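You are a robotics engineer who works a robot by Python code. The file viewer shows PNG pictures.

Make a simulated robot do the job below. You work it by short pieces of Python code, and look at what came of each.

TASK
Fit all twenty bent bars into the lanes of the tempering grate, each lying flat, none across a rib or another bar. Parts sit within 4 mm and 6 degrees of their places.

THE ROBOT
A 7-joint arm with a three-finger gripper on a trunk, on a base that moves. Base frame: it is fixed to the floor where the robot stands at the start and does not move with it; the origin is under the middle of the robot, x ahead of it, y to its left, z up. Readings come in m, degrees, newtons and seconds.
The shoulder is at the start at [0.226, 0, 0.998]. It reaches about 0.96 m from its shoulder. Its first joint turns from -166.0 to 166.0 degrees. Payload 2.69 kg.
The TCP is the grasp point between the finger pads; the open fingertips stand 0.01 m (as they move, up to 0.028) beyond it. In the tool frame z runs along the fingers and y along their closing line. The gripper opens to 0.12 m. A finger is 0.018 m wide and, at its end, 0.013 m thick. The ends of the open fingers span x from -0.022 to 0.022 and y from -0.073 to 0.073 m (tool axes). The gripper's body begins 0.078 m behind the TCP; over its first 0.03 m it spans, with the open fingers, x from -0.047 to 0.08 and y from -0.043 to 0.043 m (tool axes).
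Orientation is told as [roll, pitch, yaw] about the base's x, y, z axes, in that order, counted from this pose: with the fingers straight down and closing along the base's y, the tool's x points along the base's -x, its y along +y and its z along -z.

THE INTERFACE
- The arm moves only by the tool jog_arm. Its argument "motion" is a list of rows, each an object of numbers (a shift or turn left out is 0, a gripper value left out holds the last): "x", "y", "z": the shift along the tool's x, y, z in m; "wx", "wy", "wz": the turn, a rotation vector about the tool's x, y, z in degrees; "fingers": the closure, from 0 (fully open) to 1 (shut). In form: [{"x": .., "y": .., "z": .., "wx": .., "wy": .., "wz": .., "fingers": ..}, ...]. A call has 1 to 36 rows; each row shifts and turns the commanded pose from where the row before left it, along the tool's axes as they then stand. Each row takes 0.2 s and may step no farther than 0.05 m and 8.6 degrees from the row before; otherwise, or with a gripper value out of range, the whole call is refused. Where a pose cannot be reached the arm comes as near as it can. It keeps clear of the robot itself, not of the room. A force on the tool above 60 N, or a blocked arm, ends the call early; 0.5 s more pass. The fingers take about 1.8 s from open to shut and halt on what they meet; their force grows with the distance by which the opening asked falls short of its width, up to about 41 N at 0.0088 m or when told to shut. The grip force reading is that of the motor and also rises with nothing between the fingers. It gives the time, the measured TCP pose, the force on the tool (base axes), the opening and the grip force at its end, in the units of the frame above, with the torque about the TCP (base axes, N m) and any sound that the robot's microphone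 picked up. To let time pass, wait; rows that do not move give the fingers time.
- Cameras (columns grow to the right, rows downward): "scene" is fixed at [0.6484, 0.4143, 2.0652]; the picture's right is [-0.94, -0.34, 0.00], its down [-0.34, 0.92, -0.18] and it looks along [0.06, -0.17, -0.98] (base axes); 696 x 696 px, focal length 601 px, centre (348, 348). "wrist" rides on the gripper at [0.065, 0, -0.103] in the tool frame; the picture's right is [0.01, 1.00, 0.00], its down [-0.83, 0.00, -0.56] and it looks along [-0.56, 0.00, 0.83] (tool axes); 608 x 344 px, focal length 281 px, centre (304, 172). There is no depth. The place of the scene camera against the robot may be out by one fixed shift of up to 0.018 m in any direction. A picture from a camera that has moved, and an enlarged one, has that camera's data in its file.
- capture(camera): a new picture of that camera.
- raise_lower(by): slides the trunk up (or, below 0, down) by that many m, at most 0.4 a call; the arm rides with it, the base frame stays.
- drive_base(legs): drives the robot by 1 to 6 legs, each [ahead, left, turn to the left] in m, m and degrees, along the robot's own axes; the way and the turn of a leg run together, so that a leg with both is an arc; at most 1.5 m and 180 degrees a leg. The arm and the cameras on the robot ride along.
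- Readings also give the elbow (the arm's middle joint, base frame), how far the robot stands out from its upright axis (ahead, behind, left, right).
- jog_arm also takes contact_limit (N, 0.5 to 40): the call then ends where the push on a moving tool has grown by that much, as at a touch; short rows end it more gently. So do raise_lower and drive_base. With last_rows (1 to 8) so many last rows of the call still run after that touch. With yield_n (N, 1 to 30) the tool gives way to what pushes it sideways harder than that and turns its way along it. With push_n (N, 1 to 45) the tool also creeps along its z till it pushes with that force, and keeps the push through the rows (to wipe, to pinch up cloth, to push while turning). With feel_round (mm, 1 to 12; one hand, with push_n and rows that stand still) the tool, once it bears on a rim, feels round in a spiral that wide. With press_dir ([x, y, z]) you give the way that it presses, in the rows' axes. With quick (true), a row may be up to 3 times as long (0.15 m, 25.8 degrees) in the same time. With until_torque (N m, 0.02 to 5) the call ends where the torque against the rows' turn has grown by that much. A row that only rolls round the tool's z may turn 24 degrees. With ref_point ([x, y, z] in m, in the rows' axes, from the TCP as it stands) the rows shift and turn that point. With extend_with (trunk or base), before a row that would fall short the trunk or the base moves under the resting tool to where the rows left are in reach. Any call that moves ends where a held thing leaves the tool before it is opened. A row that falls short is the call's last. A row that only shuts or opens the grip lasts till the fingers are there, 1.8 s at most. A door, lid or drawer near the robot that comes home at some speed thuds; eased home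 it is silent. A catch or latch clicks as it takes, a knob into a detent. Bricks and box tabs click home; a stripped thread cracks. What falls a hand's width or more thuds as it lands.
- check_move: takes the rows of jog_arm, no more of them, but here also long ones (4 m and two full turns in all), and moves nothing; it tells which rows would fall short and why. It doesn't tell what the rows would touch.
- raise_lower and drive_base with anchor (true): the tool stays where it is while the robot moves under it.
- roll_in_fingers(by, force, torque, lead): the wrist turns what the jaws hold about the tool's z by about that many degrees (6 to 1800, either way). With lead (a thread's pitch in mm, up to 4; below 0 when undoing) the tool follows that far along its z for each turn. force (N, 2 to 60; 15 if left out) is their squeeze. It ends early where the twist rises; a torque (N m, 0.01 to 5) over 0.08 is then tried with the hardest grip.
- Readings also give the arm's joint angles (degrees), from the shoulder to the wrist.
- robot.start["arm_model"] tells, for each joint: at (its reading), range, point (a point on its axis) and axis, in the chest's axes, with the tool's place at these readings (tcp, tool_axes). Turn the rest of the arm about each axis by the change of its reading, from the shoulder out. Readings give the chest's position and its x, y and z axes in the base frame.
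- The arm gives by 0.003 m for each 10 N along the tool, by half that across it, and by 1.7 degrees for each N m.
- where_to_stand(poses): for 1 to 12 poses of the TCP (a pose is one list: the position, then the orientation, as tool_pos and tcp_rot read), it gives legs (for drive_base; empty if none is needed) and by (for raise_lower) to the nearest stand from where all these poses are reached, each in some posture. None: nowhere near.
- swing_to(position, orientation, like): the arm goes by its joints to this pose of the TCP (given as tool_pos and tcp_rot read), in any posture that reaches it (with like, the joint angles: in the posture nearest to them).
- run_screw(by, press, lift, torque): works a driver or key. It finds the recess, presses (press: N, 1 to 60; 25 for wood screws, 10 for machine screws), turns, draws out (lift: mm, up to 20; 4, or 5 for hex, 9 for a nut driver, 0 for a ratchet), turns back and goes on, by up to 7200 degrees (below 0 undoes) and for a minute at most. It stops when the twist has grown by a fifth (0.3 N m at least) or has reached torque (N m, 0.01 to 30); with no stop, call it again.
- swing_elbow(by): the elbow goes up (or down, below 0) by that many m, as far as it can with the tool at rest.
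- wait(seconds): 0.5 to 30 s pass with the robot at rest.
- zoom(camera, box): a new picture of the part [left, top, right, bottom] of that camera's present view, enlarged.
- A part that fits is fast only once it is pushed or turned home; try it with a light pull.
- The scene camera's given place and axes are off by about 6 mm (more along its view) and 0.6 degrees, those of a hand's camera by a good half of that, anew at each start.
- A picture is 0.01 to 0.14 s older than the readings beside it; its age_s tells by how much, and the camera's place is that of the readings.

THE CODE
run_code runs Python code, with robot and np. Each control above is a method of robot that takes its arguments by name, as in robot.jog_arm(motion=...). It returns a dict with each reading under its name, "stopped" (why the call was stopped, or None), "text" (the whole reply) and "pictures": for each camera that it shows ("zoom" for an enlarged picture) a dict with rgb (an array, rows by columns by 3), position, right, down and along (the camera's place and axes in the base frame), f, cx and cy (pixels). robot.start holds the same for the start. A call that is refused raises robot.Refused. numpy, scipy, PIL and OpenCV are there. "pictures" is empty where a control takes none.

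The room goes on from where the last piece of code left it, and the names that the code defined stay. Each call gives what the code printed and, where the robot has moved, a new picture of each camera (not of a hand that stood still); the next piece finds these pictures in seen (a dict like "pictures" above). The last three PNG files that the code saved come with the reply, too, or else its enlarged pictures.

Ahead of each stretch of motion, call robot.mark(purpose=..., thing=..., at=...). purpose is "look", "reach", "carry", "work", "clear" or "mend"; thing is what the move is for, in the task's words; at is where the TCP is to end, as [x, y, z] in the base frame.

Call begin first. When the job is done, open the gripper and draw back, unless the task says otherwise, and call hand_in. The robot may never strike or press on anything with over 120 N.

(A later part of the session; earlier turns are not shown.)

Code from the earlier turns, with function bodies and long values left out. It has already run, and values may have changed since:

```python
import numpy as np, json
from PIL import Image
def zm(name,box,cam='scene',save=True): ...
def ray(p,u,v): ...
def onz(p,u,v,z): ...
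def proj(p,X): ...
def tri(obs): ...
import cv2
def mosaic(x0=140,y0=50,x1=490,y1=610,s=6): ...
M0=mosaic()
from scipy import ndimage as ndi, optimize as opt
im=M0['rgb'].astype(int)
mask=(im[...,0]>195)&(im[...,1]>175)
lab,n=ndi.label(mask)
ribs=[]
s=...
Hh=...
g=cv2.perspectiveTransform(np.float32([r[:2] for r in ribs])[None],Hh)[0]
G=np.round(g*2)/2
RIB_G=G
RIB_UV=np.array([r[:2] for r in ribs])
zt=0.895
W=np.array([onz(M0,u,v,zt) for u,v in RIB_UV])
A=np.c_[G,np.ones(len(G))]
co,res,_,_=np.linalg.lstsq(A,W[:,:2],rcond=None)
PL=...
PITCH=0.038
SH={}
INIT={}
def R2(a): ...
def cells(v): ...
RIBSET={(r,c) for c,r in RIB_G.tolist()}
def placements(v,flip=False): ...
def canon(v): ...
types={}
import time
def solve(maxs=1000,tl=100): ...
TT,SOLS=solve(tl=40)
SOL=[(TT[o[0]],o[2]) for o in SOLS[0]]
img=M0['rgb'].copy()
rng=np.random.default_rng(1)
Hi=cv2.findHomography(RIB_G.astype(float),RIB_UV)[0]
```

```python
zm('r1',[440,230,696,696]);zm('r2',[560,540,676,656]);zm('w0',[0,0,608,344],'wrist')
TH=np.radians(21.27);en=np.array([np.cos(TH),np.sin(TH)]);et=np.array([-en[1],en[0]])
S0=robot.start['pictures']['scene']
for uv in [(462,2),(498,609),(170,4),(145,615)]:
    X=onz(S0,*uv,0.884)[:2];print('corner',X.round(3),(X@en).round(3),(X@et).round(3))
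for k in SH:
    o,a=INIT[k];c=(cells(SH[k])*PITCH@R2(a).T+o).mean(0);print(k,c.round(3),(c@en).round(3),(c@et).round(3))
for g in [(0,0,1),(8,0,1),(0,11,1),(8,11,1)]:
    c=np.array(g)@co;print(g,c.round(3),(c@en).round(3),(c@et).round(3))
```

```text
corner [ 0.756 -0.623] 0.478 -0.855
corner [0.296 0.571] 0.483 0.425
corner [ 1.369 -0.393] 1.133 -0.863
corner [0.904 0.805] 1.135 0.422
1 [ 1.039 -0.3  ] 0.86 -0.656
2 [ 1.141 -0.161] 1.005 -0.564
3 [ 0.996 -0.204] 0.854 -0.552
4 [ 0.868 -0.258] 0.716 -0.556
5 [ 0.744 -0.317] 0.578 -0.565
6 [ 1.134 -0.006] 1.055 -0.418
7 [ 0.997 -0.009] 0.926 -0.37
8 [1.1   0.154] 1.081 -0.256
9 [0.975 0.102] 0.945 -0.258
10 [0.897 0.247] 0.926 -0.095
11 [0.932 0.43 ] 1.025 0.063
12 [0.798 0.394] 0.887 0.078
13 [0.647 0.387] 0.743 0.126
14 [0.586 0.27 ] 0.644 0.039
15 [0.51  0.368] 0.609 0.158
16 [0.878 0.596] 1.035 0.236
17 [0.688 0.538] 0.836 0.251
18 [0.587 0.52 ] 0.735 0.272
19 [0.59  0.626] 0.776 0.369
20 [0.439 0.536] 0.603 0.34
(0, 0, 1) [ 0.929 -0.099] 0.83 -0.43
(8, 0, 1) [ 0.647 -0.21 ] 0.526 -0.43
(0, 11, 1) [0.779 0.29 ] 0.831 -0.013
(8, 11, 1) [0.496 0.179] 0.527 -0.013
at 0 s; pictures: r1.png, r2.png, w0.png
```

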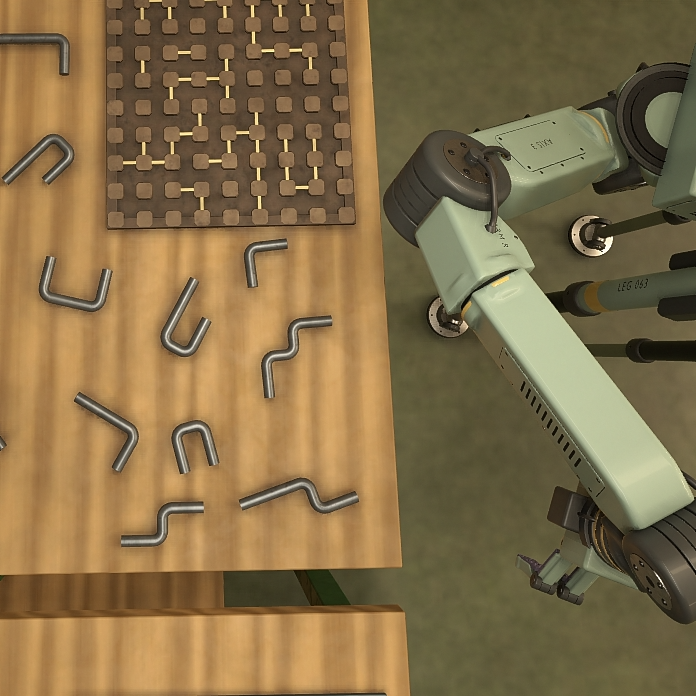

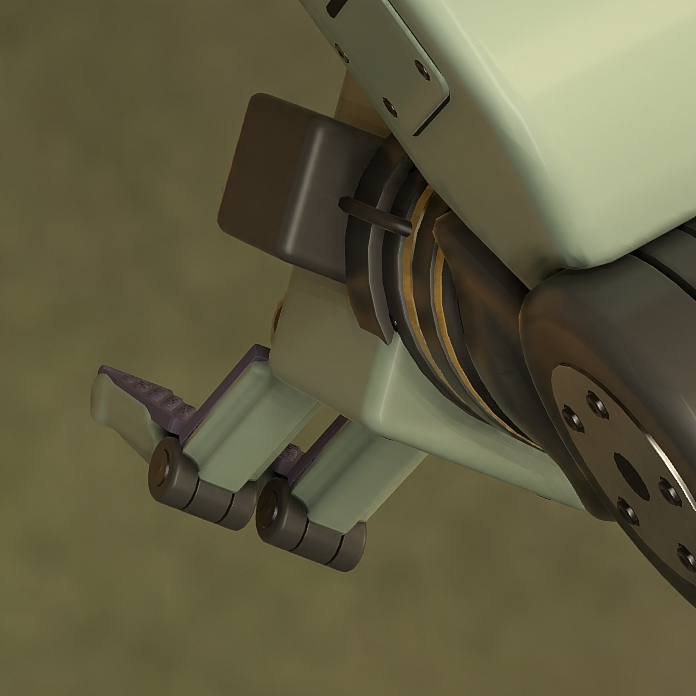

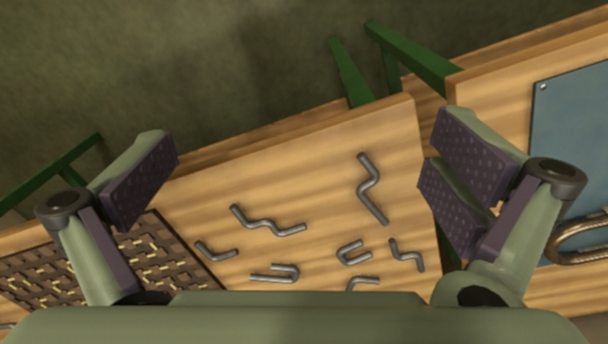

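```python
GEO=dict(r=0.0065,bend=0.012,ext=0.0127)
def centerline(v,step=0.003,geo=None):
    g=geo or GEO
    V=np.array(v,float)*PITCH; D=np.diff(V,axis=0);D/=np.linalg.norm(D,axis=1)[:,None]
    V=V.copy();V[0]-=D[0]*g['ext'];V[-1]+=D[-1]*g['ext'];b=g['bend']
    P=[];T=[]
    L0=np.linalg.norm(np.diff(np.array(v,float)*PITCH,axis=0),axis=1)
    for i,d in enumerate(D):
        a=V[i]+(d*b if i else d*0.002);e=V[i+1]-(d*b if i<len(D)-1 else d*0.002)
        n=max(2,int((L0[i]-0.012*((i>0)+(i<len(D)-1))+0.012*((i==0)+(i==len(D)-1)))/step))
        for s in np.linspace(0,1,n): P.append(a+(e-a)*s);T.append(d)
        if i<len(D)-1:
            d2=D[i+1];c=e+d2*b
            for t in np.linspace(0,np.pi/2,7)[1:-1]:
                P.append(c-d2*b*np.cos(t)+d*b*np.sin(t));T.append(d*np.cos(t)+d2*np.sin(t))
    return np.array(P),np.array(T),[(V[0],-D[0]),(V[-1],D[-1])]
def pose3(x,y,z,yaw,rx=0,ry=0):
    from scipy.spatial.transform import Rotation as Ro
    T=np.eye(4);T[:3,:3]=Ro.from_euler('xyz',[rx,ry,yaw]).as_matrix();T[:3,3]=[x,y,z];return T
def silh(v,Tb,O,geo=None,step=0.003):
    g=geo or GEO
    P,T,E=centerline(v,step,g);R=Tb[:3,:3]
    P=np.c_[P,np.zeros(len(P))]@R.T+Tb[:3,3];T=np.c_[T,np.zeros(len(T))]@R.T
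    n=np.cross(T,P-O);n/=np.linalg.norm(n,axis=1)[:,None]
    X=[P+g['r']*n,P-g['r']*n];N=[n,-n]
    for e,d in E:
        e=R@np.r_[e,0]+Tb[:3,3];d=R@np.r_[d,0];w=(e-O)/np.linalg.norm(e-O)
        s=np.cross(d,w);s/=np.linalg.norm(s);u=np.cross(s,d)
        m=np.cross(w,s);m*=np.sign(m@d)
        u*=1 if u@m>0 else -1
        for t in (-.6,-.4,-.2,0,.2,.4,.6):
            X.append([e+g['r']*(s*np.sin(t)+u*np.cos(t))]);tt=s*np.cos(t)-u*np.sin(t);q=np.cross(tt,w);q*=np.sign(q@m)/np.linalg.norm(q);N.append([q])
    return np.vstack(X),np.vstack(N)
def chroma(rgb,sig=0.8):
    f=cv2.GaussianBlur(rgb.astype(np.float32),(0,0),sig)
    return (f[...,0]-f[...,2])/(f.sum(-1)+10)
def edges(p,F,X,N,rng_=0.003,minc=0.04,ok=None):
    s=np.linspace(-rng_,rng_,41)
    Q=X[:,None]+N[:,None]*s[None,:,None];uv=proj(p,Q.reshape(-1,3)).reshape(len(X),-1,2)
    val=ndi.map_coordinates(F,[uv[...,1]-.5,uv[...,0]-.5],order=1,cval=np.nan)
    gr=ndi.gaussian_filter1d(val,1.5,axis=1,order=1,mode='nearest')
    good=np.isfinite(gr).all(1);gr=np.nan_to_num(gr)
    if ok is not None: good&=ndi.map_coordinates(ok.astype(np.float32),[uv[...,1]-.5,uv[...,0]-.5],order=0).min(1)>0
    i=gr[:,2:-2].argmax(1)+2;ar=np.arange(len(X))
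    a,b,c=gr[ar,i-1],gr[ar,i],gr[ar,i+1];off=np.clip((a-c)/(2*(a-2*b+c)-1e-12),-1,1)
    d=s[i]+off*(s[1]-s[0])
    con=np.nan_to_num(val[ar,np.minimum(i+7,40)]-val[ar,np.maximum(i-7,0)])
    good&=(con>minc)&(i>2)&(i<38)
    uvE=proj(p,X+N*d[:,None])
    return uvE,good,d
def resid(p,X,N,uvE):
    u0=proj(p,X);u1=proj(p,X+N*0.001);g=u1-u0
    return ((uvE-u0)*g).sum(1)/(g*g).sum(1)   # mm along N
def fitbar(p,F,v,x0,z,rngs=(0.005,0.003,0.002),ok=None,free_geo=False,minc=0.04):
    x=np.array(x0,float);O=np.array(p['position']);geo=dict(GEO)
    for rg in rngs:
        X,N=silh(v,pose3(x[0],x[1],z,x[2]),O,geo);uvE,good,d=edges(p,F,X,N,rg,minc,ok)
        def f(q):
            g=dict(geo);g['r']=q[3]
            if free_geo: g['bend']=q[4];g['ext']=q[5]
            X,N=silh(v,pose3(q[0],q[1],z,q[2]),O,g);return resid(p,X,N,uvE)[good]
        q0=np.r_[x[:3],geo['r']]
        if free_geo:q0=np.r_[q0,geo['bend'],geo['ext']]
        s=opt.least_squares(f,q0,loss='soft_l1',f_scale=0.2,x_scale=np.r_[1e-3,1e-3,.02,1e-3,1e-3,1e-3][:len(q0)]);x=s.x[:3];geo['r']=s.x[3]
        if free_geo: geo['bend'],geo['ext']=s.x[4:]
    return x,geo,np.median(np.abs(s.fun)),good.mean()
F0=chroma(M0['rgb'],1.2)
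BAR0={}
for k in SH:
    x,g,e,fr=fitbar(M0,F0,SH[k],np.r_[INIT[k][0],INIT[k][1]],0.89,free_geo=True);BAR0[k]=x
    print(k,x.round(4),{a:round(b*1000,2) for a,b in g.items()},round(e,3),round(fr,2))
```

```text
1 [ 1.0641 -0.312  -3.087 ] {'r': np.float64(6.45), 'bend': np.float64(12.16), 'ext': np.float64(12.88)} 0.071 1.0
2 [ 1.1962 -0.1623  2.293 ] {'r': np.float64(6.42), 'bend': np.float64(12.27), 'ext': np.float64(12.79)} 0.153 1.0
3 [ 1.0235 -0.2072 -2.7766] {'r': np.float64(6.34), 'bend': np.float64(11.86), 'ext': np.float64(13.06)} 0.079 1.0
4 [ 0.9173 -0.2258 -2.9441] {'r': np.float64(6.36), 'bend': np.float64(12.96), 'ext': np.float64(13.36)} 0.067 1.0
5 [ 0.7809 -0.2804  3.1022] {'r': np.float64(6.43), 'bend': np.float64(12.85), 'ext': np.float64(13.27)} 0.106 1.0
6 [ 1.161   0.0296 -1.1797] {'r': np.float64(6.41), 'bend': np.float64(12.79), 'ext': np.float64(7.93)} 0.146 1.0
7 [ 1.0364 -0.0392  2.2785] {'r': np.float64(6.39), 'bend': np.float64(11.94), 'ext': np.float64(12.98)} 0.057 1.0
8 [ 1.1112  0.1784 -1.2053] {'r': np.float64(6.53), 'bend': np.float64(12.69), 'ext': np.float64(9.53)} 0.175 1.0
9 [ 1.0405  0.1186 -2.7824] {'r': np.float64(6.4), 'bend': np.float64(12.01), 'ext': np.float64(12.66)} 0.111 0.96
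10 [ 0.9302  0.2799 -2.0041] {'r': np.float64(6.35), 'bend': np.float64(12.5), 'ext': np.float64(13.28)} 0.078 1.0
11 [0.9509 0.3923 2.5344] {'r': np.float64(6.35), 'bend': np.float64(12.54), 'ext': np.float64(12.4)} 0.088 1.0
12 [0.839  0.3775 1.7029] {'r': np.float64(6.33), 'bend': np.float64(12.61), 'ext': np.float64(13.5)} 0.108 1.0
13 [0.6562 0.3402 1.432 ] {'r': np.float64(6.36), 'bend': np.float64(12.2), 'ext': np.float64(13.29)} 0.079 1.0
14 [0.5688 0.2475 0.4601] {'r': np.float64(6.28), 'bend': np.float64(12.15), 'ext': np.float64(12.95)} 0.06 1.0
15 [0.4829 0.322  0.4378] {'r': np.float64(6.29), 'bend': np.float64(12.21), 'ext': np.float64(13.42)} 0.054 1.0
16 [ 0.9254  0.6274 -2.1267] {'r': np.float64(6.36), 'bend': np.float64(12.0), 'ext': np.float64(12.72)} 0.064 1.0
17 [0.7322 0.5207 2.9671] {'r': np.float64(6.33), 'bend': np.float64(12.89), 'ext': np.float64(13.24)} 0.065 1.0
18 [ 0.5913  0.547  -0.9558] {'r': np.float64(6.38), 'bend': np.float64(12.11), 'ext': np.float64(13.4)} 0.072 1.0
19 [ 0.6176  0.6569 -2.7703] {'r': np.float64(6.35), 'bend': np.float64(12.04), 'ext': np.float64(13.45)} 0.054 1.0
20 [ 0.4953  0.5624 -2.4552] {'r': np.float64(6.32), 'bend': np.float64(12.3), 'ext': np.float64(13.58)} 0.054 1.0
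at 0 s; pictures: none, as the robot has not moved
```

```python
GEO=dict(r=0.0064,bend=0.0122,ext=0.0132)
def chroma(rgb,sig=0.8,k=250):
    f=cv2.GaussianBlur(rgb.astype(np.float32),(0,0),sig)
    return (f[...,0]-f[...,2])/(f.sum(-1)+k)*(300+k)/310
F0=chroma(M0['rgb'],1.2,600)
for k in SH:
    x,g,e,fr=fitbar(M0,F0,SH[k],BAR0[k],0.89,free_geo=True,rngs=(0.005,0.003));print(k,round(g['ext']*1000,1),end='; ')
    x,g,e,fr=fitbar(M0,F0,SH[k],BAR0[k],0.89,rngs=(0.003,0.002));BAR0[k]=x
print()
from scipy.spatial.transform import Rotation as Ro
AM=robot.start['arm_model'];Q0=np.array(AM['at']);AX=np.array(AM['axis']);AX/=np.linalg.norm(AX,axis=1)[:,None];PT=np.array(AM['point']);RNG=np.array(AM['range'])
def rod(a,t):
    K=np.array([[0,-a[2],a[1]],[a[2],0,-a[0]],[-a[1],a[0],0]]);return np.eye(3)+np.sin(t)*K+(1-np.cos(t))*K@K
def fk(q,full=False):
    R=np.eye(3);t=np.zeros(3);ax=[];pt=[]
    for i in range(7):
        ax.append(R@AX[i]);pt.append(R@PT[i]+t)
        Ri=rod(AX[i],np.radians(q[i]-Q0[i]));t=R@(PT[i]-Ri@PT[i])+t;R=R@Ri
    p=R@np.array(AM['tcp'])+t;Rt=R@np.array(AM['tool_axes']).T
    return (p,Rt,np.array(ax),np.array(pt)) if full else (p,Rt)
p,Rt,ax,pt=fk(np.zeros(7),True);print(p.round(3));print(Rt.round(2));print(ax.round(2));print(pt.round(3))
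for q4 in (2,10,20,30,40,60,90,120,147):
    q=Q0.copy();q[3]=q4;pt=fk(q,True)[3];print(q4,np.linalg.norm(pt[5]-pt[1]).round(3),end='; ')
print()
def P3(n,t,z): return np.r_[en*n+et*t,z]
for poses in ([[*P3(1.06,-0.256,0.915),0,0,21]],[[*P3(1.03,0.23,0.915),0,0,21]],[[*P3(1.06,-0.256,0.915),0,0,21],[*P3(.545,-0.256,0.95),0,0,21]]):
    print(robot.where_to_stand(poses=[[float(x) for x in p] for p in poses])['text'])
```

```text
1 13.0; 2 13.0; 3 13.1; 4 13.6; 5 13.3; 6 13.3; 7 13.0; 8 13.6; 9 11.7; 10 13.5; 11 12.3; 12 13.4; 13 13.3; 14 13.1; 15 13.4; 16 12.9; 17 13.4; 18 13.5; 19 13.4; 20 13.5; 
[ 0.1    0.    -0.955]
[[-1. -0. -0.]
 [-0.  1. -0.]
 [ 0. -0. -1.]]
[[ 0.  0. -1.]
 [ 0. -1.  0.]
 [ 0.  0. -1.]
 [ 0. -1. -0.]
 [-0.  0. -1.]
 [ 0. -1. -0.]
 [-0. -0. -1.]]
[[ 0.1    0.     0.1  ]
 [ 0.1    0.     0.   ]
 [ 0.1   -0.    -0.108]
 [ 0.135  0.    -0.36 ]
 [ 0.1    0.    -0.475]
 [ 0.1    0.    -0.72 ]
 [ 0.1    0.    -0.79 ]]
2 0.721; 10 0.723; 20 0.721; 30 0.714; 40 0.701; 60 0.659; 90 0.559; 120 0.421; 147 0.272; 
legs: [[0.3, 0.075, 0.0]]
by: 0.0
legs: [[0.225, 0.225, 0.0]]
by: 0.0
legs: [[0.3, 0.15, 0.0], [0.0, 0.0, 15.0]]
by: 0.0
at 0 s; pictures: scene, wrist
```

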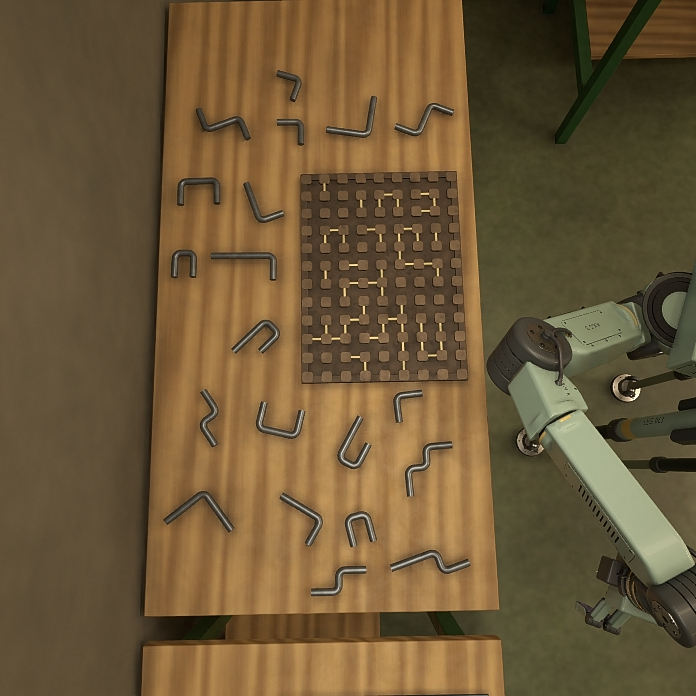

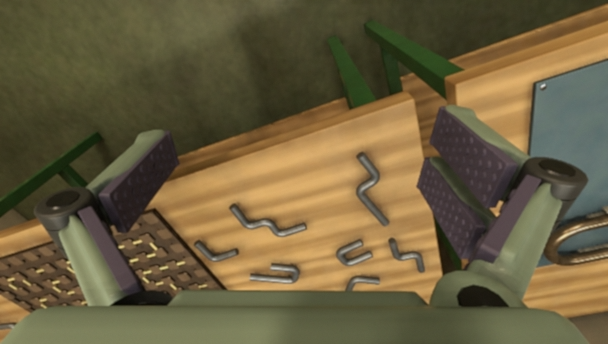

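```python
def Rtool(yaw): return Ro.from_euler('z',yaw,degrees=True).as_matrix()@np.diag([-1.,1,-1])
def posture(pc,q0=None):
    # posture for TCP pc (chest axes), tool down; returns q (q7 for yaw=0 in chest axes, unwrapped about forearm azimuth), error
    a=np.degrees(np.arctan2(pc[1],pc[0]-0.1))
    q=np.array([27-a,110,-65,70,-70,105.]) if q0 is None else np.array(q0[:6])
    mid=RNG[:6].mean(1);half=(RNG[:6,1]-RNG[:6,0])/2
    def f(q):
        p,R=fk(np.r_[q,0]);return np.r_[(p-pc)*1000,R[:2,2]*300,0.5*((q-mid)/half)**3]
    s=opt.least_squares(f,np.clip(q,RNG[:6,0]+.1,RNG[:6,1]-.1),bounds=(RNG[:6,0],RNG[:6,1]),max_nfev=60)
    p,R=fk(np.r_[s.x,0]);y0=np.degrees(np.arctan2(-R[1,0],-R[0,0]))   # yaw at q7=0
    y0=(y0-(a-150)+180)%360-180+(a-150)
    return s.x,y0,np.linalg.norm(s.fun[:5])
STAND={'S':(0,0,0,0.998),'A':(*(en*0.14+et*0.13),21.3,1.03),'B':(*(en*0.15+et*-0.355),21.3,1.03)}
def yaw0(stand,X):
    x,y,h,z=STAND[stand];pc=np.r_[R2(np.radians(-h))@(X[:2]-[x,y])-[0.126,0],X[2]-z];q,y0,e=posture(pc);return y0+h,e,q
# grate pose: origin = crossing (0,0), x along rows index r, y along columns c
GR=np.r_[np.array([.5,.5,1])@co,np.radians(111.27)]
def maps(k,d):
    c=cells(SH[k]);out=[]
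    for dd in (d,d[::-1]):
        for q in range(4):
            cc=np.round(c@R2(q*np.pi/2).T).astype(int)+dd[0]
            if (cc==dd).all(): out.append((dd[0]*PITCH,q*np.pi/2))
    return out
def foot(w,th=0.014):
    pts=[(x,-y) for x in np.linspace(-.009,.009,5) for y in np.linspace(w/2,w/2+th,4)]+[(x,y) for x in np.linspace(-.022,.022,12) for y in np.linspace(w/2,w/2+th,4)]
    return np.array(pts)
def body(v):
    P,T,E=centerline(v,0.002);n=T[:,::-1]*[-1,1]
    out=[P+n*GEO['r'],P-n*GEO['r']]
    for e,d in E: out.append([e+d[::-1]*[-1,1]*s*GEO['r'] for s in np.linspace(-1,1,5)])
    return np.vstack(out)
def clear(pts,g,d,w,th=0.014):
    q=pts-g;x=q@d;y=q@np.array([d[1],-d[0]])
    def box(x0,y0,y1): return np.hypot(np.maximum(np.abs(x)-x0,0),np.maximum(np.maximum(y0-y,y-y1),0)).min()
    return min(box(.009,-w/2-th,-w/2),box(.022,w/2,w/2+th)) if len(pts) else 1
def grasps(k):
    v=SH[k];V=v*PITCH;com=centerline(v,0.002)[0].mean(0);out=[];B=body(v)
    for i in range(len(v)-1):
        d=(V[i+1]-V[i]);L=np.linalg.norm(d);d=d/L
        a=-GEO['ext'] if i==0 else GEO['bend'];b=L+GEO['ext'] if i==len(v)-2 else L-GEO['bend']
        if b-a<0.035: continue
        for sg in (1,-1):
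            best=None
            for s in np.arange(a+0.016,b-0.0159,0.001):
                g=V[i]+d*s;oth=B[np.abs((B-g)@d[::-1].dot(np.diag([-1,1])))>GEO['r']+0.003]
                if clear(oth,g,d*sg,0.025)<0.0045: continue
                c=np.linalg.norm(g-com)
                if best is None or c<best[0]: best=(c,g,d*sg)
            if best: out.append(best)
    return out
ASSIGN={20:[7],18:[1],15:[8],13:[10],14:[2],5:[0],19:[19],17:[4],12:[17],16:[18],11:[3],10:[6],9:[9],8:[5],7:[12],6:[11],2:[13],4:[14],1:[16],3:[15]}
GROUP={'S':[20,18,15,13,14,5],'A':[19,17,12,16,11,10],'B':[9,8,7,6,2,4,1,3]}
def slotbody(k):
    o,a=maps(k,SOL[ASSIGN[k][0]][1])[0];return body(SH[k])@R2(a).T+o
SB={k:slotbody(k) for k in SH}
OPT={};t0=time.time();cache={}
def yc(st,X):
    key=(st,*np.round(X,3))
    if key not in cache: cache[key]=yaw0(st,np.r_[X,0.94])
    return cache[key]
for st,ks in GROUP.items():
  for k in ks:
    OPT[k]=[]
    for c,g,d in grasps(k):
        b=BAR0[k];gp=R2(b[2])@g+b[:2];dp=R2(b[2])@d
        ct=min(clear(body(SH[j])@R2(BAR0[j][2]).T+BAR0[j][:2],gp,dp,0.03) for j in SH if j!=k)
        y1,e1,_=yc(st,gp);ya=(np.degrees(np.arctan2(dp[1],dp[0]))-180-y1+180)%360-180+y1
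        for o,a in maps(k,SOL[ASSIGN[k][0]][1]):
            gg=R2(a)@g+o;dg=R2(a)@d;tp=R2(GR[2])@gg+GR[:2];dt=R2(GR[2])@dg
            y2,e2,_=yc(st,tp);yb=(np.degrees(np.arctan2(dt[1],dt[0]))-180-y2+180)%360-180+y2
            cl={j:clear(SB[j],gg,dg,0.019) for j in SH if j!=k}
            OPT[k].append(dict(k=k,com=c,g=g,d=d,gp=gp,ya=ya,q7a=y1-ya,tp=tp,yb=yb,q7b=y2-yb,e=(e1,e2),ct=ct,cl=cl,slot=(o,a)))
    print(st,k,[(round(o['com']*1e3),round(o['q7a']),round(o['q7b']),round(max(o['e']),1),round(min(o['cl'].values())*1e3)) for o in OPT[k]],round(min(o['ct'] for o in OPT[k])*1e3))
print(time.time()-t0)
```

```text
S 20 [(20, -115, 119, np.float64(0.0), 8), (17, 66, -61, np.float64(0.0), 11), (53, -104, 117, np.float64(0.0), 1), (57, 77, -64, np.float64(0.0), 1)] 54
S 18 [(22, 137, 115, np.float64(0.0), 8), (20, -43, -65, np.float64(0.0), 1), (22, -35, -64, np.float64(0.0), 14), (20, 145, 115, np.float64(0.0), 25)] 20
S 15 [(47, 83, 37, np.float64(0.0), 8), (51, -96, -143, np.float64(0.0), 8), (47, -13, -52, np.float64(0.0), 8), (51, 167, 128, np.float64(0.0), 8)] 50
S 13 [(14, -2, 147, np.float64(0.0), 8), (14, 178, -33, np.float64(0.0), 8), (24, -176, -36, np.float64(0.0), 7), (24, 4, 144, np.float64(0.0), 7)] 56
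S 14 [(20, 65, 102, np.float64(0.0), 1), (24, -114, -77, np.float64(0.0), 1), (20, -25, 8, np.float64(0.0), 8), (24, 155, -172, np.float64(0.0), 8)] 40
S 5 [(47, -171, -63, np.float64(0.0), 8), (47, -171, 128, np.float64(0.0), 1), (50, 9, 116, np.float64(0.0), 8), (50, 9, -51, np.float64(0.0), 1), (0, 96, -148, np.float64(0.0), 1), (0, 96, 32, np.float64(0.0), 1), (0, -84, 32, np.float64(0.0), 1), (0, -84, -148, np.float64(0.0), 1), (50, -177, -51, np.float64(0.0), 1), (50, -177, 116, np.float64(0.0), 8), (47, 2, 128, np.float64(0.0), 1), (47, 2, -63, np.float64(0.0), 8)] 44
A 19 [(34, -101, -163, np.float64(0.0), 1), (34, -101, 9, np.float64(0.0), 8), (38, 79, 17, np.float64(0.0), 8), (38, 79, -171, np.float64(0.0), 8), (38, -93, -171, np.float64(0.0), 8), (38, -93, 17, np.float64(0.0), 8), (34, 86, 9, np.float64(0.0), 8), (34, 86, -163, np.float64(0.0), 1)] 12
A 17 [(10, -84, -59, np.float64(0.0), 1), (10, 97, 121, np.float64(0.0), 1), (39, 12, 37, np.float64(0.0), 8), (36, -168, -143, np.float64(0.0), 8)] 24
A 12 [(40, -41, -175, np.float64(0.0), 8), (42, 138, 5, np.float64(0.0), 8), (16, -124, 89, np.float64(0.0), 1), (16, 56, -91, np.float64(0.0), 1), (40, 149, -7, np.float64(0.0), 1), (42, -32, 173, np.float64(0.0), 1)] 54
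A 16 [(25, 167, 3, np.float64(0.0), 8), (24, -11, -177, np.float64(0.0), 8), (25, -89, 89, np.float64(0.0), 8), (24, 90, -90, np.float64(0.0), 8)] 72
A 11 [(38, -108, 153, np.float64(0.0), 1), (38, -108, -22, np.float64(0.0), 8), (34, 73, -27, np.float64(0.0), 1), (34, 73, 158, np.float64(0.0), 8), (34, -100, 158, np.float64(0.0), 8), (34, -100, -27, np.float64(0.0), 1), (38, 81, -22, np.float64(0.0), 8), (38, 81, 153, np.float64(0.0), 1)] 58
A 10 [(14, 148, 34, np.float64(0.0), 23), (14, -32, -146, np.float64(0.0), 34), (24, -25, -152, np.float64(0.0), 1), (24, 155, 28, np.float64(0.0), 1)] 76
B 9 [(8, -130, 155, np.float64(0.0), 8), (8, 50, -25, np.float64(0.0), 8), (55, -30, -118, np.float64(0.0), 1), (53, 149, 62, np.float64(0.0), 1)] 45
B 8 [(22, 105, 98, np.float64(18.9), 8), (20, -75, -83, np.float64(18.3), 8), (22, -63, -84, np.float64(0.0), 8), (20, 116, 95, np.float64(0.0), 8)] 8
B 7 [(10, -68, -149, np.float64(0.0), 10), (10, 111, 31, np.float64(0.0), 8), (36, -152, 112, np.float64(0.0), 1), (39, 29, -69, np.float64(0.0), 8)] 39
B 6 [(42, 91, 35, np.float64(7.4), 8), (40, -89, -145, np.float64(7.7), 8), (16, -167, 118, np.float64(0.0), 1), (16, 13, -62, np.float64(0.0), 1), (42, -65, -159, np.float64(0.0), 8), (40, 115, 21, np.float64(0.0), 8)] 26
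B 2 [(47, -122, -40, np.float64(2.3), 1), (47, -122, 155, np.float64(2.3), 1), (50, 57, 139, np.float64(4.7), 1), (50, 57, -24, np.float64(4.7), 1), (0, 167, -123, np.float64(0.0), 8), (0, 167, 57, np.float64(0.0), 8), (0, -13, 57, np.float64(0.0), 8), (0, -13, -123, np.float64(0.0), 8), (50, -93, -24, np.float64(0.0), 1), (50, -93, 139, np.float64(0.0), 1), (47, 86, 155, np.float64(0.0), 1), (47, 86, -40, np.float64(0.0), 1)] 40
B 4 [(24, -137, 151, np.float64(0.0), 1), (25, 43, -28, np.float64(0.0), 8), (24, 129, 55, np.float64(0.0), 11), (25, -52, -126, np.float64(0.0), 8)] 25
B 1 [(24, -156, 77, np.float64(0.0), 8), (20, 25, -104, np.float64(0.0), 1), (24, -58, 158, np.float64(0.0), 1), (20, 121, -21, np.float64(0.0), 1)] 42
B 3 [(24, -157, 76, np.float64(0.0), 1), (20, 23, -104, np.float64(0.0), 1), (24, -60, 157, np.float64(0.0), 8), (20, 119, -22, np.float64(0.0), 8)] 21
19.616051197052002
at 0 s; pictures: none, as the robot has not moved
```

```python
def movecost(p,ya,q,yb):
    d=np.linalg.norm(p-q)/0.045;a=abs(ya-yb)/8
    return max(d,a)+0.3*min(d,a)
def own(o,placed):
    c=o['com']*1e3*0.25+max(0,o['com']*1e3-30)*0.3
    m=min([o['cl'][j] for j in placed]+[1]);c+=0 if m>0.005 else 25
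    c+=max(0,abs(o['q7a'])-135)*0.8+max(0,abs(o['q7b'])-135)*0.8+20*(max(o['e'])>0.5)
    return c+movecost(o['gp'],o['ya'],o['tp'],o['yb'])
def plan(ks,placed,p0,y0,first=None):
    st={(frozenset(),None,None):(0,[])}
    for n in range(len(ks)):
        nx={}
        for (S,lk,li),(c,path) in st.items():
            p,y=(p0,y0) if lk is None else (OPT[lk][li]['tp'],OPT[lk][li]['yb'])
            for k in ks:
                if k in S or (n==0 and first and k not in first): continue
                for i,o in enumerate(OPT[k]):
                    cc=c+movecost(p,y,o['gp'],o['ya'])+own(o,list(S)+placed);key=(S|{k},k,i)
                    if key not in nx or cc<nx[key][0]: nx[key]=(cc,path+[(k,i)])
        st=nx
    return min(st.values(),key=lambda x:x[0])
placed=[];p0=np.array([.2477,.4318]);y0=0;PLAN=[]
for st,ks in GROUP.items():
    c,path=plan(ks,placed,p0,y0,first=[20] if st=='S' else None)
    for k,i in path:
        o=OPT[k][i];print(st,k,i,'com',round(o['com']*1e3),'pick',o['gp'].round(3),round(o['ya']),'q7',round(o['q7a']),'put',o['tp'].round(3),round(o['yb']),'q7',round(o['q7b']),'clear',round(1e3*min([o['cl'][j] for j in placed]+[1])),round(o['ct']*1e3))
        placed.append(k);PLAN.append((st,k,i))
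    p0,y0=o['tp'],o['yb']
```

```text
S 20 1 com 17 pick [0.458 0.532] -141 q7 66 put [0.812 0.15 ] -69 q7 -61 clear 1000 54
S 14 2 com 20 pick [0.59 0.29] -64 q7 -25 put [ 0.683 -0.175] -159 q7 8 clear 240 40
S 5 6 com 0 pick [ 0.741 -0.317] -92 q7 -84 put [ 0.637 -0.03 ] -159 q7 32 clear 78 75
S 15 0 com 47 pick [0.492 0.326] -155 q7 83 put [0.725 0.086] -159 q7 37 clear 38 50
S 13 3 com 24 pick [0.624 0.387] -98 q7 4 put [0.619 0.122] -249 q7 144 clear 69 57
S 18 0 com 22 pick [0.594 0.543] -235 q7 137 put [ 0.653 -0.07 ] -249 q7 115 clear 8 31
A 11 2 com 34 pick [0.943 0.398] -215 q7 73 put [ 0.754 -0.147] -159 q7 -27 clear 31 63
A 12 3 com 16 pick [0.796 0.41 ] -172 q7 56 put [0.744 0.011] -69 q7 -91 clear 46 84
A 10 1 com 14 pick [0.913 0.242] -115 q7 -32 put [0.735 0.253] 21 q7 -146 clear 39 80
A 17 0 com 10 pick [0.69  0.528] -10 q7 -84 put [0.638 0.179] -69 q7 -59 clear 22 61
A 19 6 com 34 pick [0.57  0.597] -159 q7 86 put [0.654 0.058] -159 q7 9 clear 11 12
A 16 3 com 24 pick [0.861 0.578] -212 q7 90 put [0.705 0.007] -69 q7 -90 clear 8 72
B 2 6 com 0 pick [ 1.142 -0.159] -139 q7 -13 put [ 0.856 -0.067] -159 q7 57 clear 49 96
B 7 1 com 10 pick [ 1.009 -0.007] -229 q7 111 put [0.562 0.058] -69 q7 31 clear 8 44
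B 4 3 com 25 pick [ 0.849 -0.273] -79 q7 -52 put [ 0.83  -0.118] 21 q7 -126 clear 8 25
B 1 0 com 24 pick [ 1.059 -0.312] 3 q7 -156 put [0.783 0.027] -159 q7 77 clear 8 70
B 9 1 com 8 pick [0.978 0.096] -160 q7 50 put [0.86  0.027] -69 q7 -25 clear 8 45
B 3 2 com 24 pick [ 0.976 -0.189] -69 q7 -60 put [ 0.748 -0.104] -249 q7 157 clear 8 25
B 6 5 com 40 pick [ 1.094 -0.008] -248 q7 115 put [0.6  0.17] -69 q7 21 clear 8 26
B 8 2 com 22 pick [1.077 0.16 ] -69 q7 -63 put [0.693 0.155] 21 q7 -84 clear 8 12
at 0 s; pictures: none, as the robot has not moved
```

```python
def Rread(r): return Ro.from_euler('xyz',r['tcp_rot'],degrees=True).as_matrix()@np.diag([-1.,1,-1])
class St: pass
C=St();C.p=np.array(robot.start['tool_pos']);C.R=Rread(robot.start);C.yaw=0.0;C.f=0.0;C.last=robot.start
def torows(pts):
    p,R=C.p.copy(),C.R.copy();rows=[]
    for (q,yaw,f) in pts:
        Rn=Rtool(yaw);d=R.T@(np.array(q)-p);w=Ro.from_matrix(R.T@Rn).as_rotvec(degrees=True)
        row=dict(x=d[0],y=d[1],z=d[2],wx=w[0],wy=w[1],wz=w[2]);row={k:round(float(v),6) for k,v in row.items()}
        if f is not None: row['fingers']=round(float(f),4)
        rows.append(row);p,R=np.array(q,float),Rn
    return rows
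def trap(n,r=3):
    v=np.minimum(1,np.minimum(np.arange(n)+.7,np.arange(n)[::-1]+.7)/r);return np.cumsum(v)/v.sum()
def travel(p1,yaw1,f1=None,rise=0.0,p0=None,yaw0_=None,f0=None):
    # rise straight up by 'rise' (blended), then one flowing move that turns on the way
    p0=C.p.copy() if p0 is None else np.array(p0,float);y0=C.yaw if yaw0_ is None else yaw0_;f0=C.f if f0 is None else f0
    p1=np.array(p1,float);pts=[]
    if rise>0:
        for a in (0.2,0.55): pts.append((p0+[0,0,rise*a],y0,f0))
    zs=p0[2]+rise*0.55
    for n in range(2,40):
        s=trap(n);m=np.diff(np.r_[0,s]).max()
        if m*np.linalg.norm(p1-[p0[0],p0[1],zs])<=0.046 and m*abs(yaw1-y0)<=8.4: break
    for i,a in enumerate(s):
        q=p0+(p1-p0)*a
        if rise>0:
            top=p0[2]+rise;q[2]=top+(p1[2]-top)*a-rise*0.45*max(0,1-(i+1)/2)**2
        pts.append((q,y0+(yaw1-y0)*a,f0 if f1 is None else f0+(f1-f0)*min(1,(i+1)/max(2,0.7*n))))
    return pts
def show(r):
    print('t',r['time_s'],'pos',r['tool_pos'],'err',((np.array(r['tool_pos'])-C.p)*1e3).round(1),'rot',r['tcp_rot'],'F',r['force'],'open',r['opening'],r['gripper_force'],'q',r['joint angles'],'STOP '+str(r['stopped']) if r['stopped'] else '')
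def run(pts,**kw):
    for i in range(0,len(pts),36):
        part=pts[i:i+36]
        r=robot.jog_arm(motion=torows(part),**kw);C.last=r
        if r['stopped']:
            C.p=np.array(r['tool_pos']);C.R=Rread(r);C.yaw=(r['tcp_rot'][2]-C.yaw+180)%360-180+C.yaw;show(r);print(r['text']);return r
        C.p=np.array(part[-1][0],float);C.yaw=part[-1][1];C.R=Rtool(C.yaw)
        fs=[p[2] for p in part if p[2] is not None]
        if fs:C.f=fs[-1]
    show(r);return r
def chk(pts):
    r=robot.check_move(motion=torows(pts[:36]));return r['text']
o=OPT[20][1]
pts=travel(np.r_[o['gp'],1.0],o['ya'],0.72);print(len(pts),chk(pts))
t0=time.time();r=robot.zoom(camera='wrist',box=[250,150,351,207]);print(time.time()-t0)
```

```text
20 every row is in reach
0.7052462100982666
at 0 s; pictures: scene, wrist, 046_zoom.png
```

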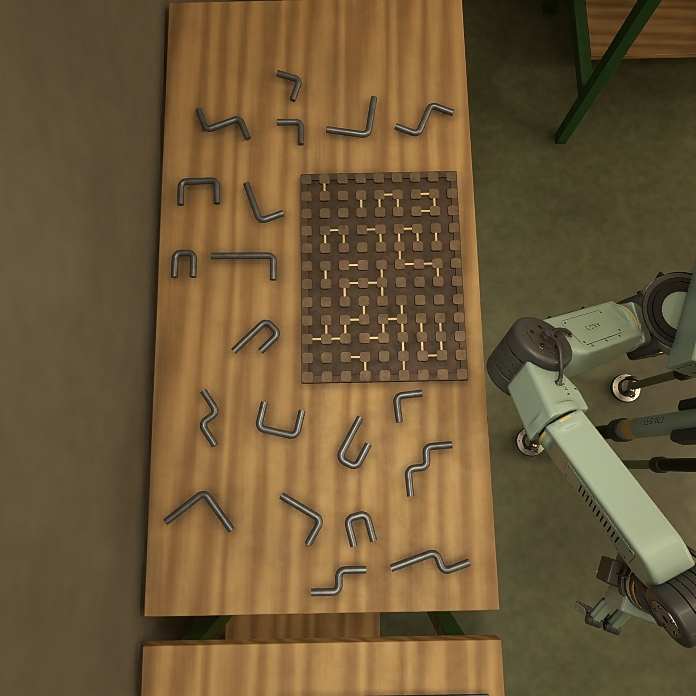

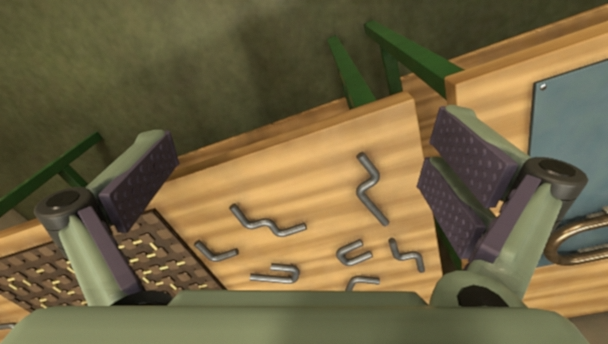

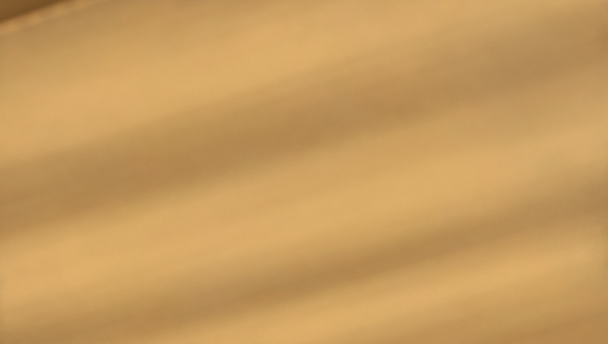

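```python
def wmosaic(s=3):
    base=robot.capture(camera='wrist');b=base['pictures']['wrist']
    W,H=608*s,300*s;out=np.zeros((H,W,3),np.float32);wt=np.zeros((H,W),np.float32)
    P={k:np.array(b[k]) for k in('position','right','down','along')};P['f']=b['f']*s;P['cx']=b['cx']*s;P['cy']=b['cy']*s
    for yy in (0,94,184):
        for xx in (0,201,402):
            p=robot.zoom(camera='wrist',box=[xx,yy,xx+206,yy+116])['pictures']['zoom'];k=P['f']/p['f']
            M=np.array([[k,0,P['cx']-k*p['cx']+0.5*k-0.5],[0,k,P['cy']-k*p['cy']+0.5*k-0.5]])
            w=np.ones(p['rgb'].shape[:2],np.float32);w[:3]=w[-3:]=1e-3;w[:,:3]=w[:,-3:]=1e-3
            ww=cv2.warpAffine(w,M,(W,H));out+=cv2.warpAffine(p['rgb'].astype(np.float32),M,(W,H),borderMode=cv2.BORDER_REPLICATE)*ww[...,None];wt+=ww
    P['rgb']=(out/np.maximum(wt,1e-6)[...,None]).clip(0,255).astype(np.uint8)
    r=C.last;P['tp']=np.array(r['tool_pos']);P['tR']=Rread(r);P['cp']=C.p.copy();P['cR']=C.R.copy();P['open']=r['opening']
    return P
VIEWS=[wmosaic()]
robot.mark(purpose='reach',thing='bent bar',at=[float(x) for x in np.r_[o['gp'],0.915]])
r=run(pts);print(r['text'])
VIEWS.append(wmosaic());Image.fromarray(VIEWS[-1]['rgb']).save('w.png')
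for v in VIEWS: print(v['tR'].T@(v['position']-v['tp']),v['tR'].T@v['along'],v['tR'].T@v['right'])
```

```text
t 4.4 pos [0.4592, 0.5316, 1.0009] err [ 0.9 -0.5  0.9] rot [0.2, -0.1, -140.4] F [-0.6, -0.2, -0.5] open 0.0332 0.0 q [-27.6, 118.0, -90.5, 70.9, -63.2, 98.7, 60.9] 
time_s: 4.4
tool_pos: [0.4592, 0.5316, 1.0009]
tcp_rot: [0.2, -0.1, -140.4]
force: [-0.6, -0.2, -0.5]
torque: [-0.02, 0.03, 0.0]
opening: 0.0332
gripper_force: 0.0
joint angles: [-27.6, 118.0, -90.5, 70.9, -63.2, 98.7, 60.9]
elbow: [0.4907, 0.1776, 1.1639]
joints allow a turn about the tool's z of: [110.0, -230.0]
trunk travel left (down, up): [-0.575, 0.038]
robot x, y, heading: [0.0014, -0.0011, -0.1]
stands out: [0.566, 0.306, 0.597, 0.306]
chest position: [0.1261, 0.0004, 0.9981]
chest axes: [[1.0, 0.0, -0.0001], [0.0, 1.0, 0.0], [0.0001, 0.0, 1.0]]
[ 0.06518107  0.         -0.1036864 ] [-0.55675074  0.0031      0.83072955] [ 5.20034115e-03  1.00000000e+00 -1.90923988e-04]
[ 0.06347885 -0.00097587 -0.10131497] [-5.55373971e-01  2.98646832e-04  8.31576685e-01] [1.12420332e-03 1.00001356e+00 3.88734297e-04]
at 4 s; pictures: scene, wrist, w.png
```

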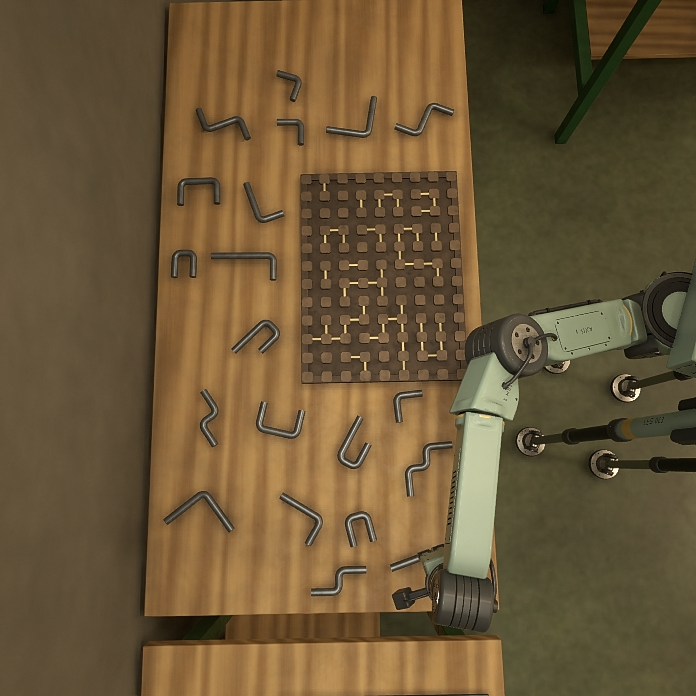

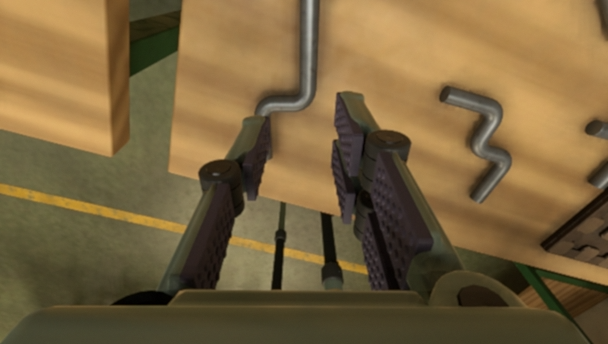

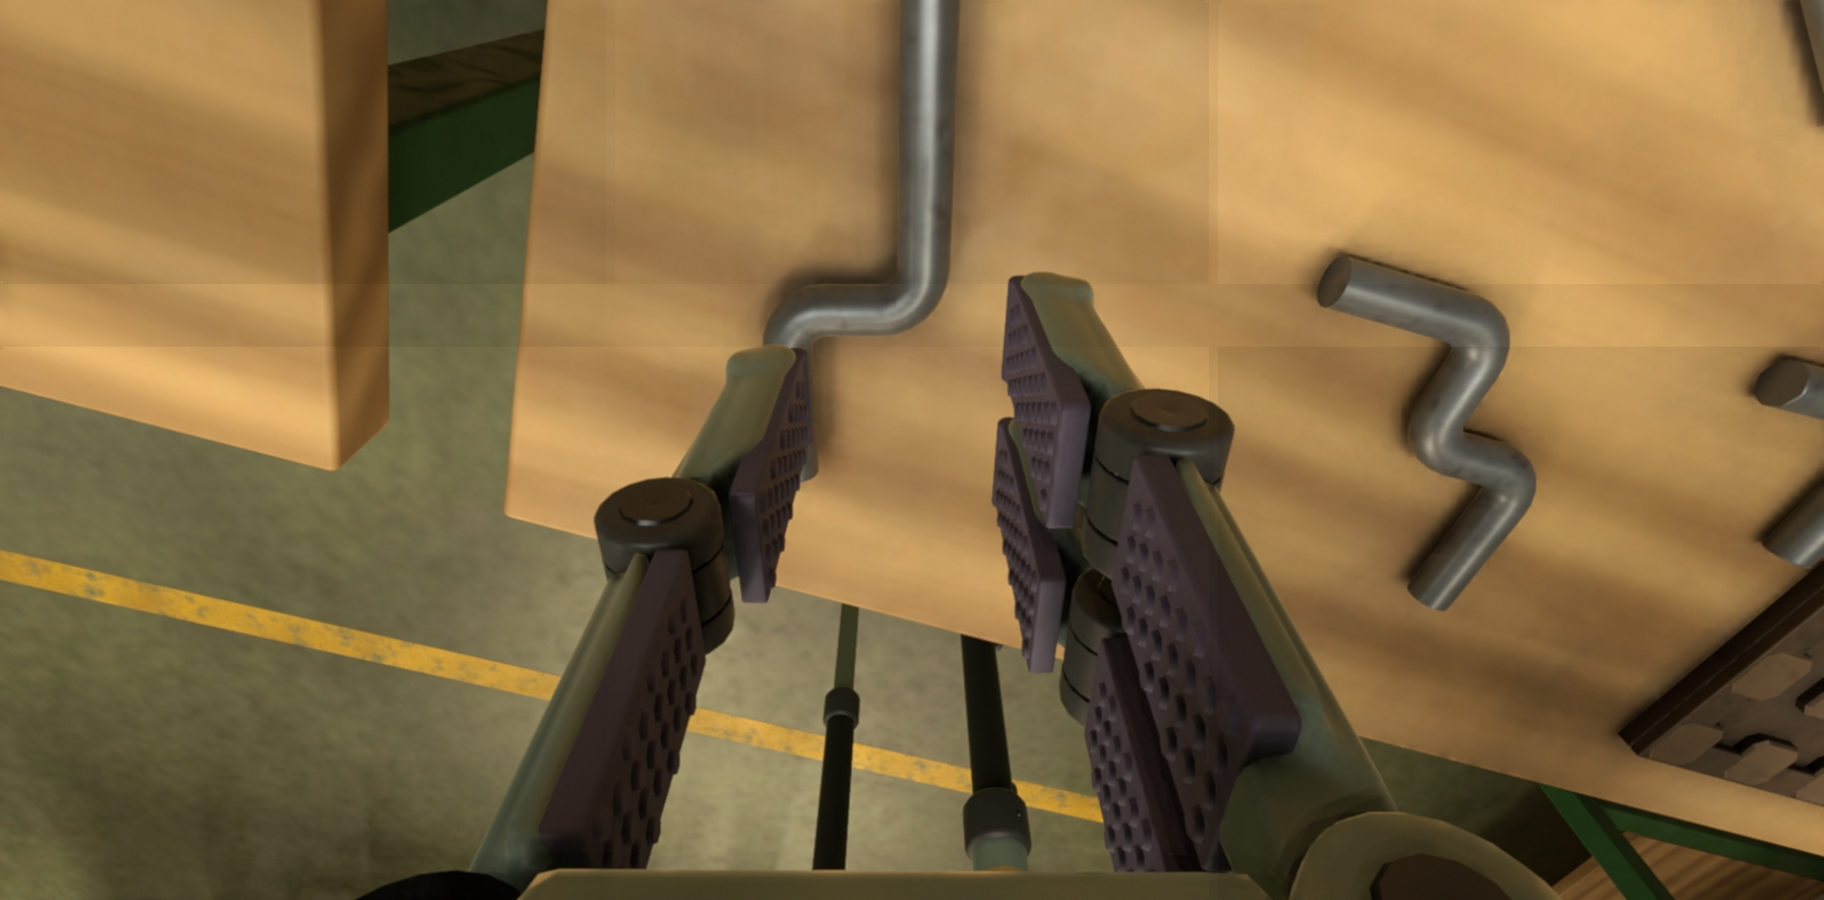

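```python
for v in VIEWS: print(v['cR'].T@(v['position']-v['cp']),v['cR'].T@v['along'],v['cR'].T@v['right'])
print(robot.capture(camera='wrist')['pictures']['wrist']['position'],seen['wrist']['position'],r['pictures']['wrist']['position'])
def camT(p):
    R=np.array([p['right'],p['down'],p['along']]).T;U,_,Vt=np.linalg.svd(R);T=np.eye(4);T[:3,:3]=U@Vt;T[:3,3]=p['position'];return T
def dT(x):
    T=np.eye(4);T[:3,:3]=Ro.from_rotvec(x[3:6]).as_matrix();T[:3,3]=x[:3];return T
def withT(p,T):
    q=dict(p);q['position']=T[:3,3];q['right'],q['down'],q['along']=T[:3,0],T[:3,1],T[:3,2];return q
# rib centres in the grate frame (origin crossing (0,0))
RIBXY=(RIB_G[:,::-1]-.5)*PITCH
def ribs3(gr,z): return np.c_[RIBXY@R2(gr[2]).T+gr[:2],np.full(len(RIBXY),z)]
def f(x):
    T=camT(M0);T[:3,:3]=Ro.from_rotvec([x[0],x[1],0]).as_matrix()@T[:3,:3]
    return (proj(withT(M0,T),ribs3(x[2:5],x[5]))-RIB_UV).ravel()
s=opt.least_squares(f,np.r_[0,0,GR,0.895]);print(np.degrees(s.x[:2]),s.x[2:],s.fun.std(),np.sqrt(np.diag(np.linalg.inv(s.jac.T@s.jac)))*s.fun.std())
TS=camT(M0);TS[:3,:3]=Ro.from_rotvec([s.x[0],s.x[1],0]).as_matrix()@TS[:3,:3];MS=withT(M0,TS);GRm=s.x[2:5];ZPm=s.x[5]
for dz in (0,-0.004,-0.008,-0.012):
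    es=[]
    for k in SH:
        uv=proj(M0,np.r_[BAR0[k][:2],0.89])[0];x,g,e,fr=fitbar(MS,F0,SH[k],np.r_[onz(MS,*uv,ZPm+dz)[:2],BAR0[k][2]],ZPm+dz,rngs=(0.003,0.002));es.append(e)
    print(dz,np.mean(es))
```

```text
[ 0.06518107  0.         -0.1036864 ] [-0.55675074  0.0031      0.83072955] [ 5.20034115e-03  1.00000000e+00 -1.90923988e-04]
[ 0.06402149 -0.00068768 -0.1021    ] [-0.55680378  0.00577117  0.8306    ] [ 0.00574477  0.99999296 -0.0031    ]
Traceback (most recent call last):
  File "code17", line 3, in <module>
    print(robot.capture(camera='wrist')['pictures']['wrist']['position'],seen['wrist']['position'],r['pictures']['wrist']['position'])
                                                                                                   ~~~~~~~~~~~~~^^^^^^^^^
KeyError: 'wrist'
at 4 s; pictures: none, as the robot has not moved
```

```python
print(robot.capture(camera='wrist')['pictures']['wrist']['position'],seen['wrist']['position'])
for rr in (robot.start,C.last):
    p,R=fk(np.array(rr['joint angles']));print('fk',(p+rr['chest position']).round(4),Ro.from_matrix(R@np.diag([-1,1,-1])).as_euler('xyz',degrees=True).round(2),rr['tool_pos'],rr['tcp_rot'])
print(C.p,C.yaw)
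def camT(p):
    R=np.array([p['right'],p['down'],p['along']]).T;U,_,Vt=np.linalg.svd(R);T=np.eye(4);T[:3,:3]=U@Vt;T[:3,3]=p['position'];return T
def dT(x):
    T=np.eye(4);T[:3,:3]=Ro.from_rotvec(x[3:6]).as_matrix();T[:3,3]=x[:3];return T
def withT(p,T):
    q=dict(p);q['position']=T[:3,3];q['right'],q['down'],q['along']=T[:3,0],T[:3,1],T[:3,2];return q
RIBXY=(RIB_G[:,::-1]-.5)*PITCH
def ribs3(gr,z): return np.c_[RIBXY@R2(gr[2]).T+gr[:2],np.full(len(RIBXY),z)]
def f(x):
    T=camT(M0);T[:3,:3]=Ro.from_rotvec([x[0],x[1],0]).as_matrix()@T[:3,:3]
    return (proj(withT(M0,T),ribs3(x[2:5],x[5]))-RIB_UV).ravel()
s=opt.least_squares(f,np.r_[0,0,GR,0.895]);print(np.degrees(s.x[:2]),s.x[2:],s.fun.std(),np.sqrt(np.diag(np.linalg.inv(s.jac.T@s.jac)))*s.fun.std())
TS=camT(M0);TS[:3,:3]=Ro.from_rotvec([s.x[0],s.x[1],0]).as_matrix()@TS[:3,:3];MS=withT(M0,TS);GRm=s.x[2:5];ZPm=s.x[5]
for dz in (0.004,0,-0.004,-0.008,-0.012):
    es=[]
    for k in SH:
        uv=proj(M0,np.r_[BAR0[k][:2],0.89])[0];x,g,e,fr=fitbar(MS,F0,SH[k],np.r_[onz(MS,*uv,ZPm+dz)[:2],BAR0[k][2]],ZPm+dz,rngs=(0.003,0.002));es.append(e)
    print(dz,np.mean(es))
```

```text
[0.5074 0.5732 1.1021] [0.5074 0.5732 1.1021]
fk [0.2475 0.4313 1.1241] [-0.06  0.09  0.06] [0.2477, 0.4318, 1.1239] [0.0, 0.1, 0.0]
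fk [0.4591 0.5315 0.9999] [ 2.5000e-01 -1.3000e-01 -1.4052e+02] [0.4592, 0.5316, 1.0009] [0.2, -0.1, -140.4]
[0.45831867 0.53208738 1.        ] -140.66442791635816
[ 0.16879192 -0.46895363] [ 0.91510358 -0.08633693  1.9405828   0.89259982] 0.24018228594516475 [0.00051227 0.00058677 0.00068162 0.00056833 0.00010195 0.0003353 ]
0.004 0.08950162241364767
0 0.06671516967208202
-0.004 0.0570293532579609
-0.008 0.06984997456565263
-0.012 0.09711664744642895
at 4 s; pictures: none, as the robot has not moved
```

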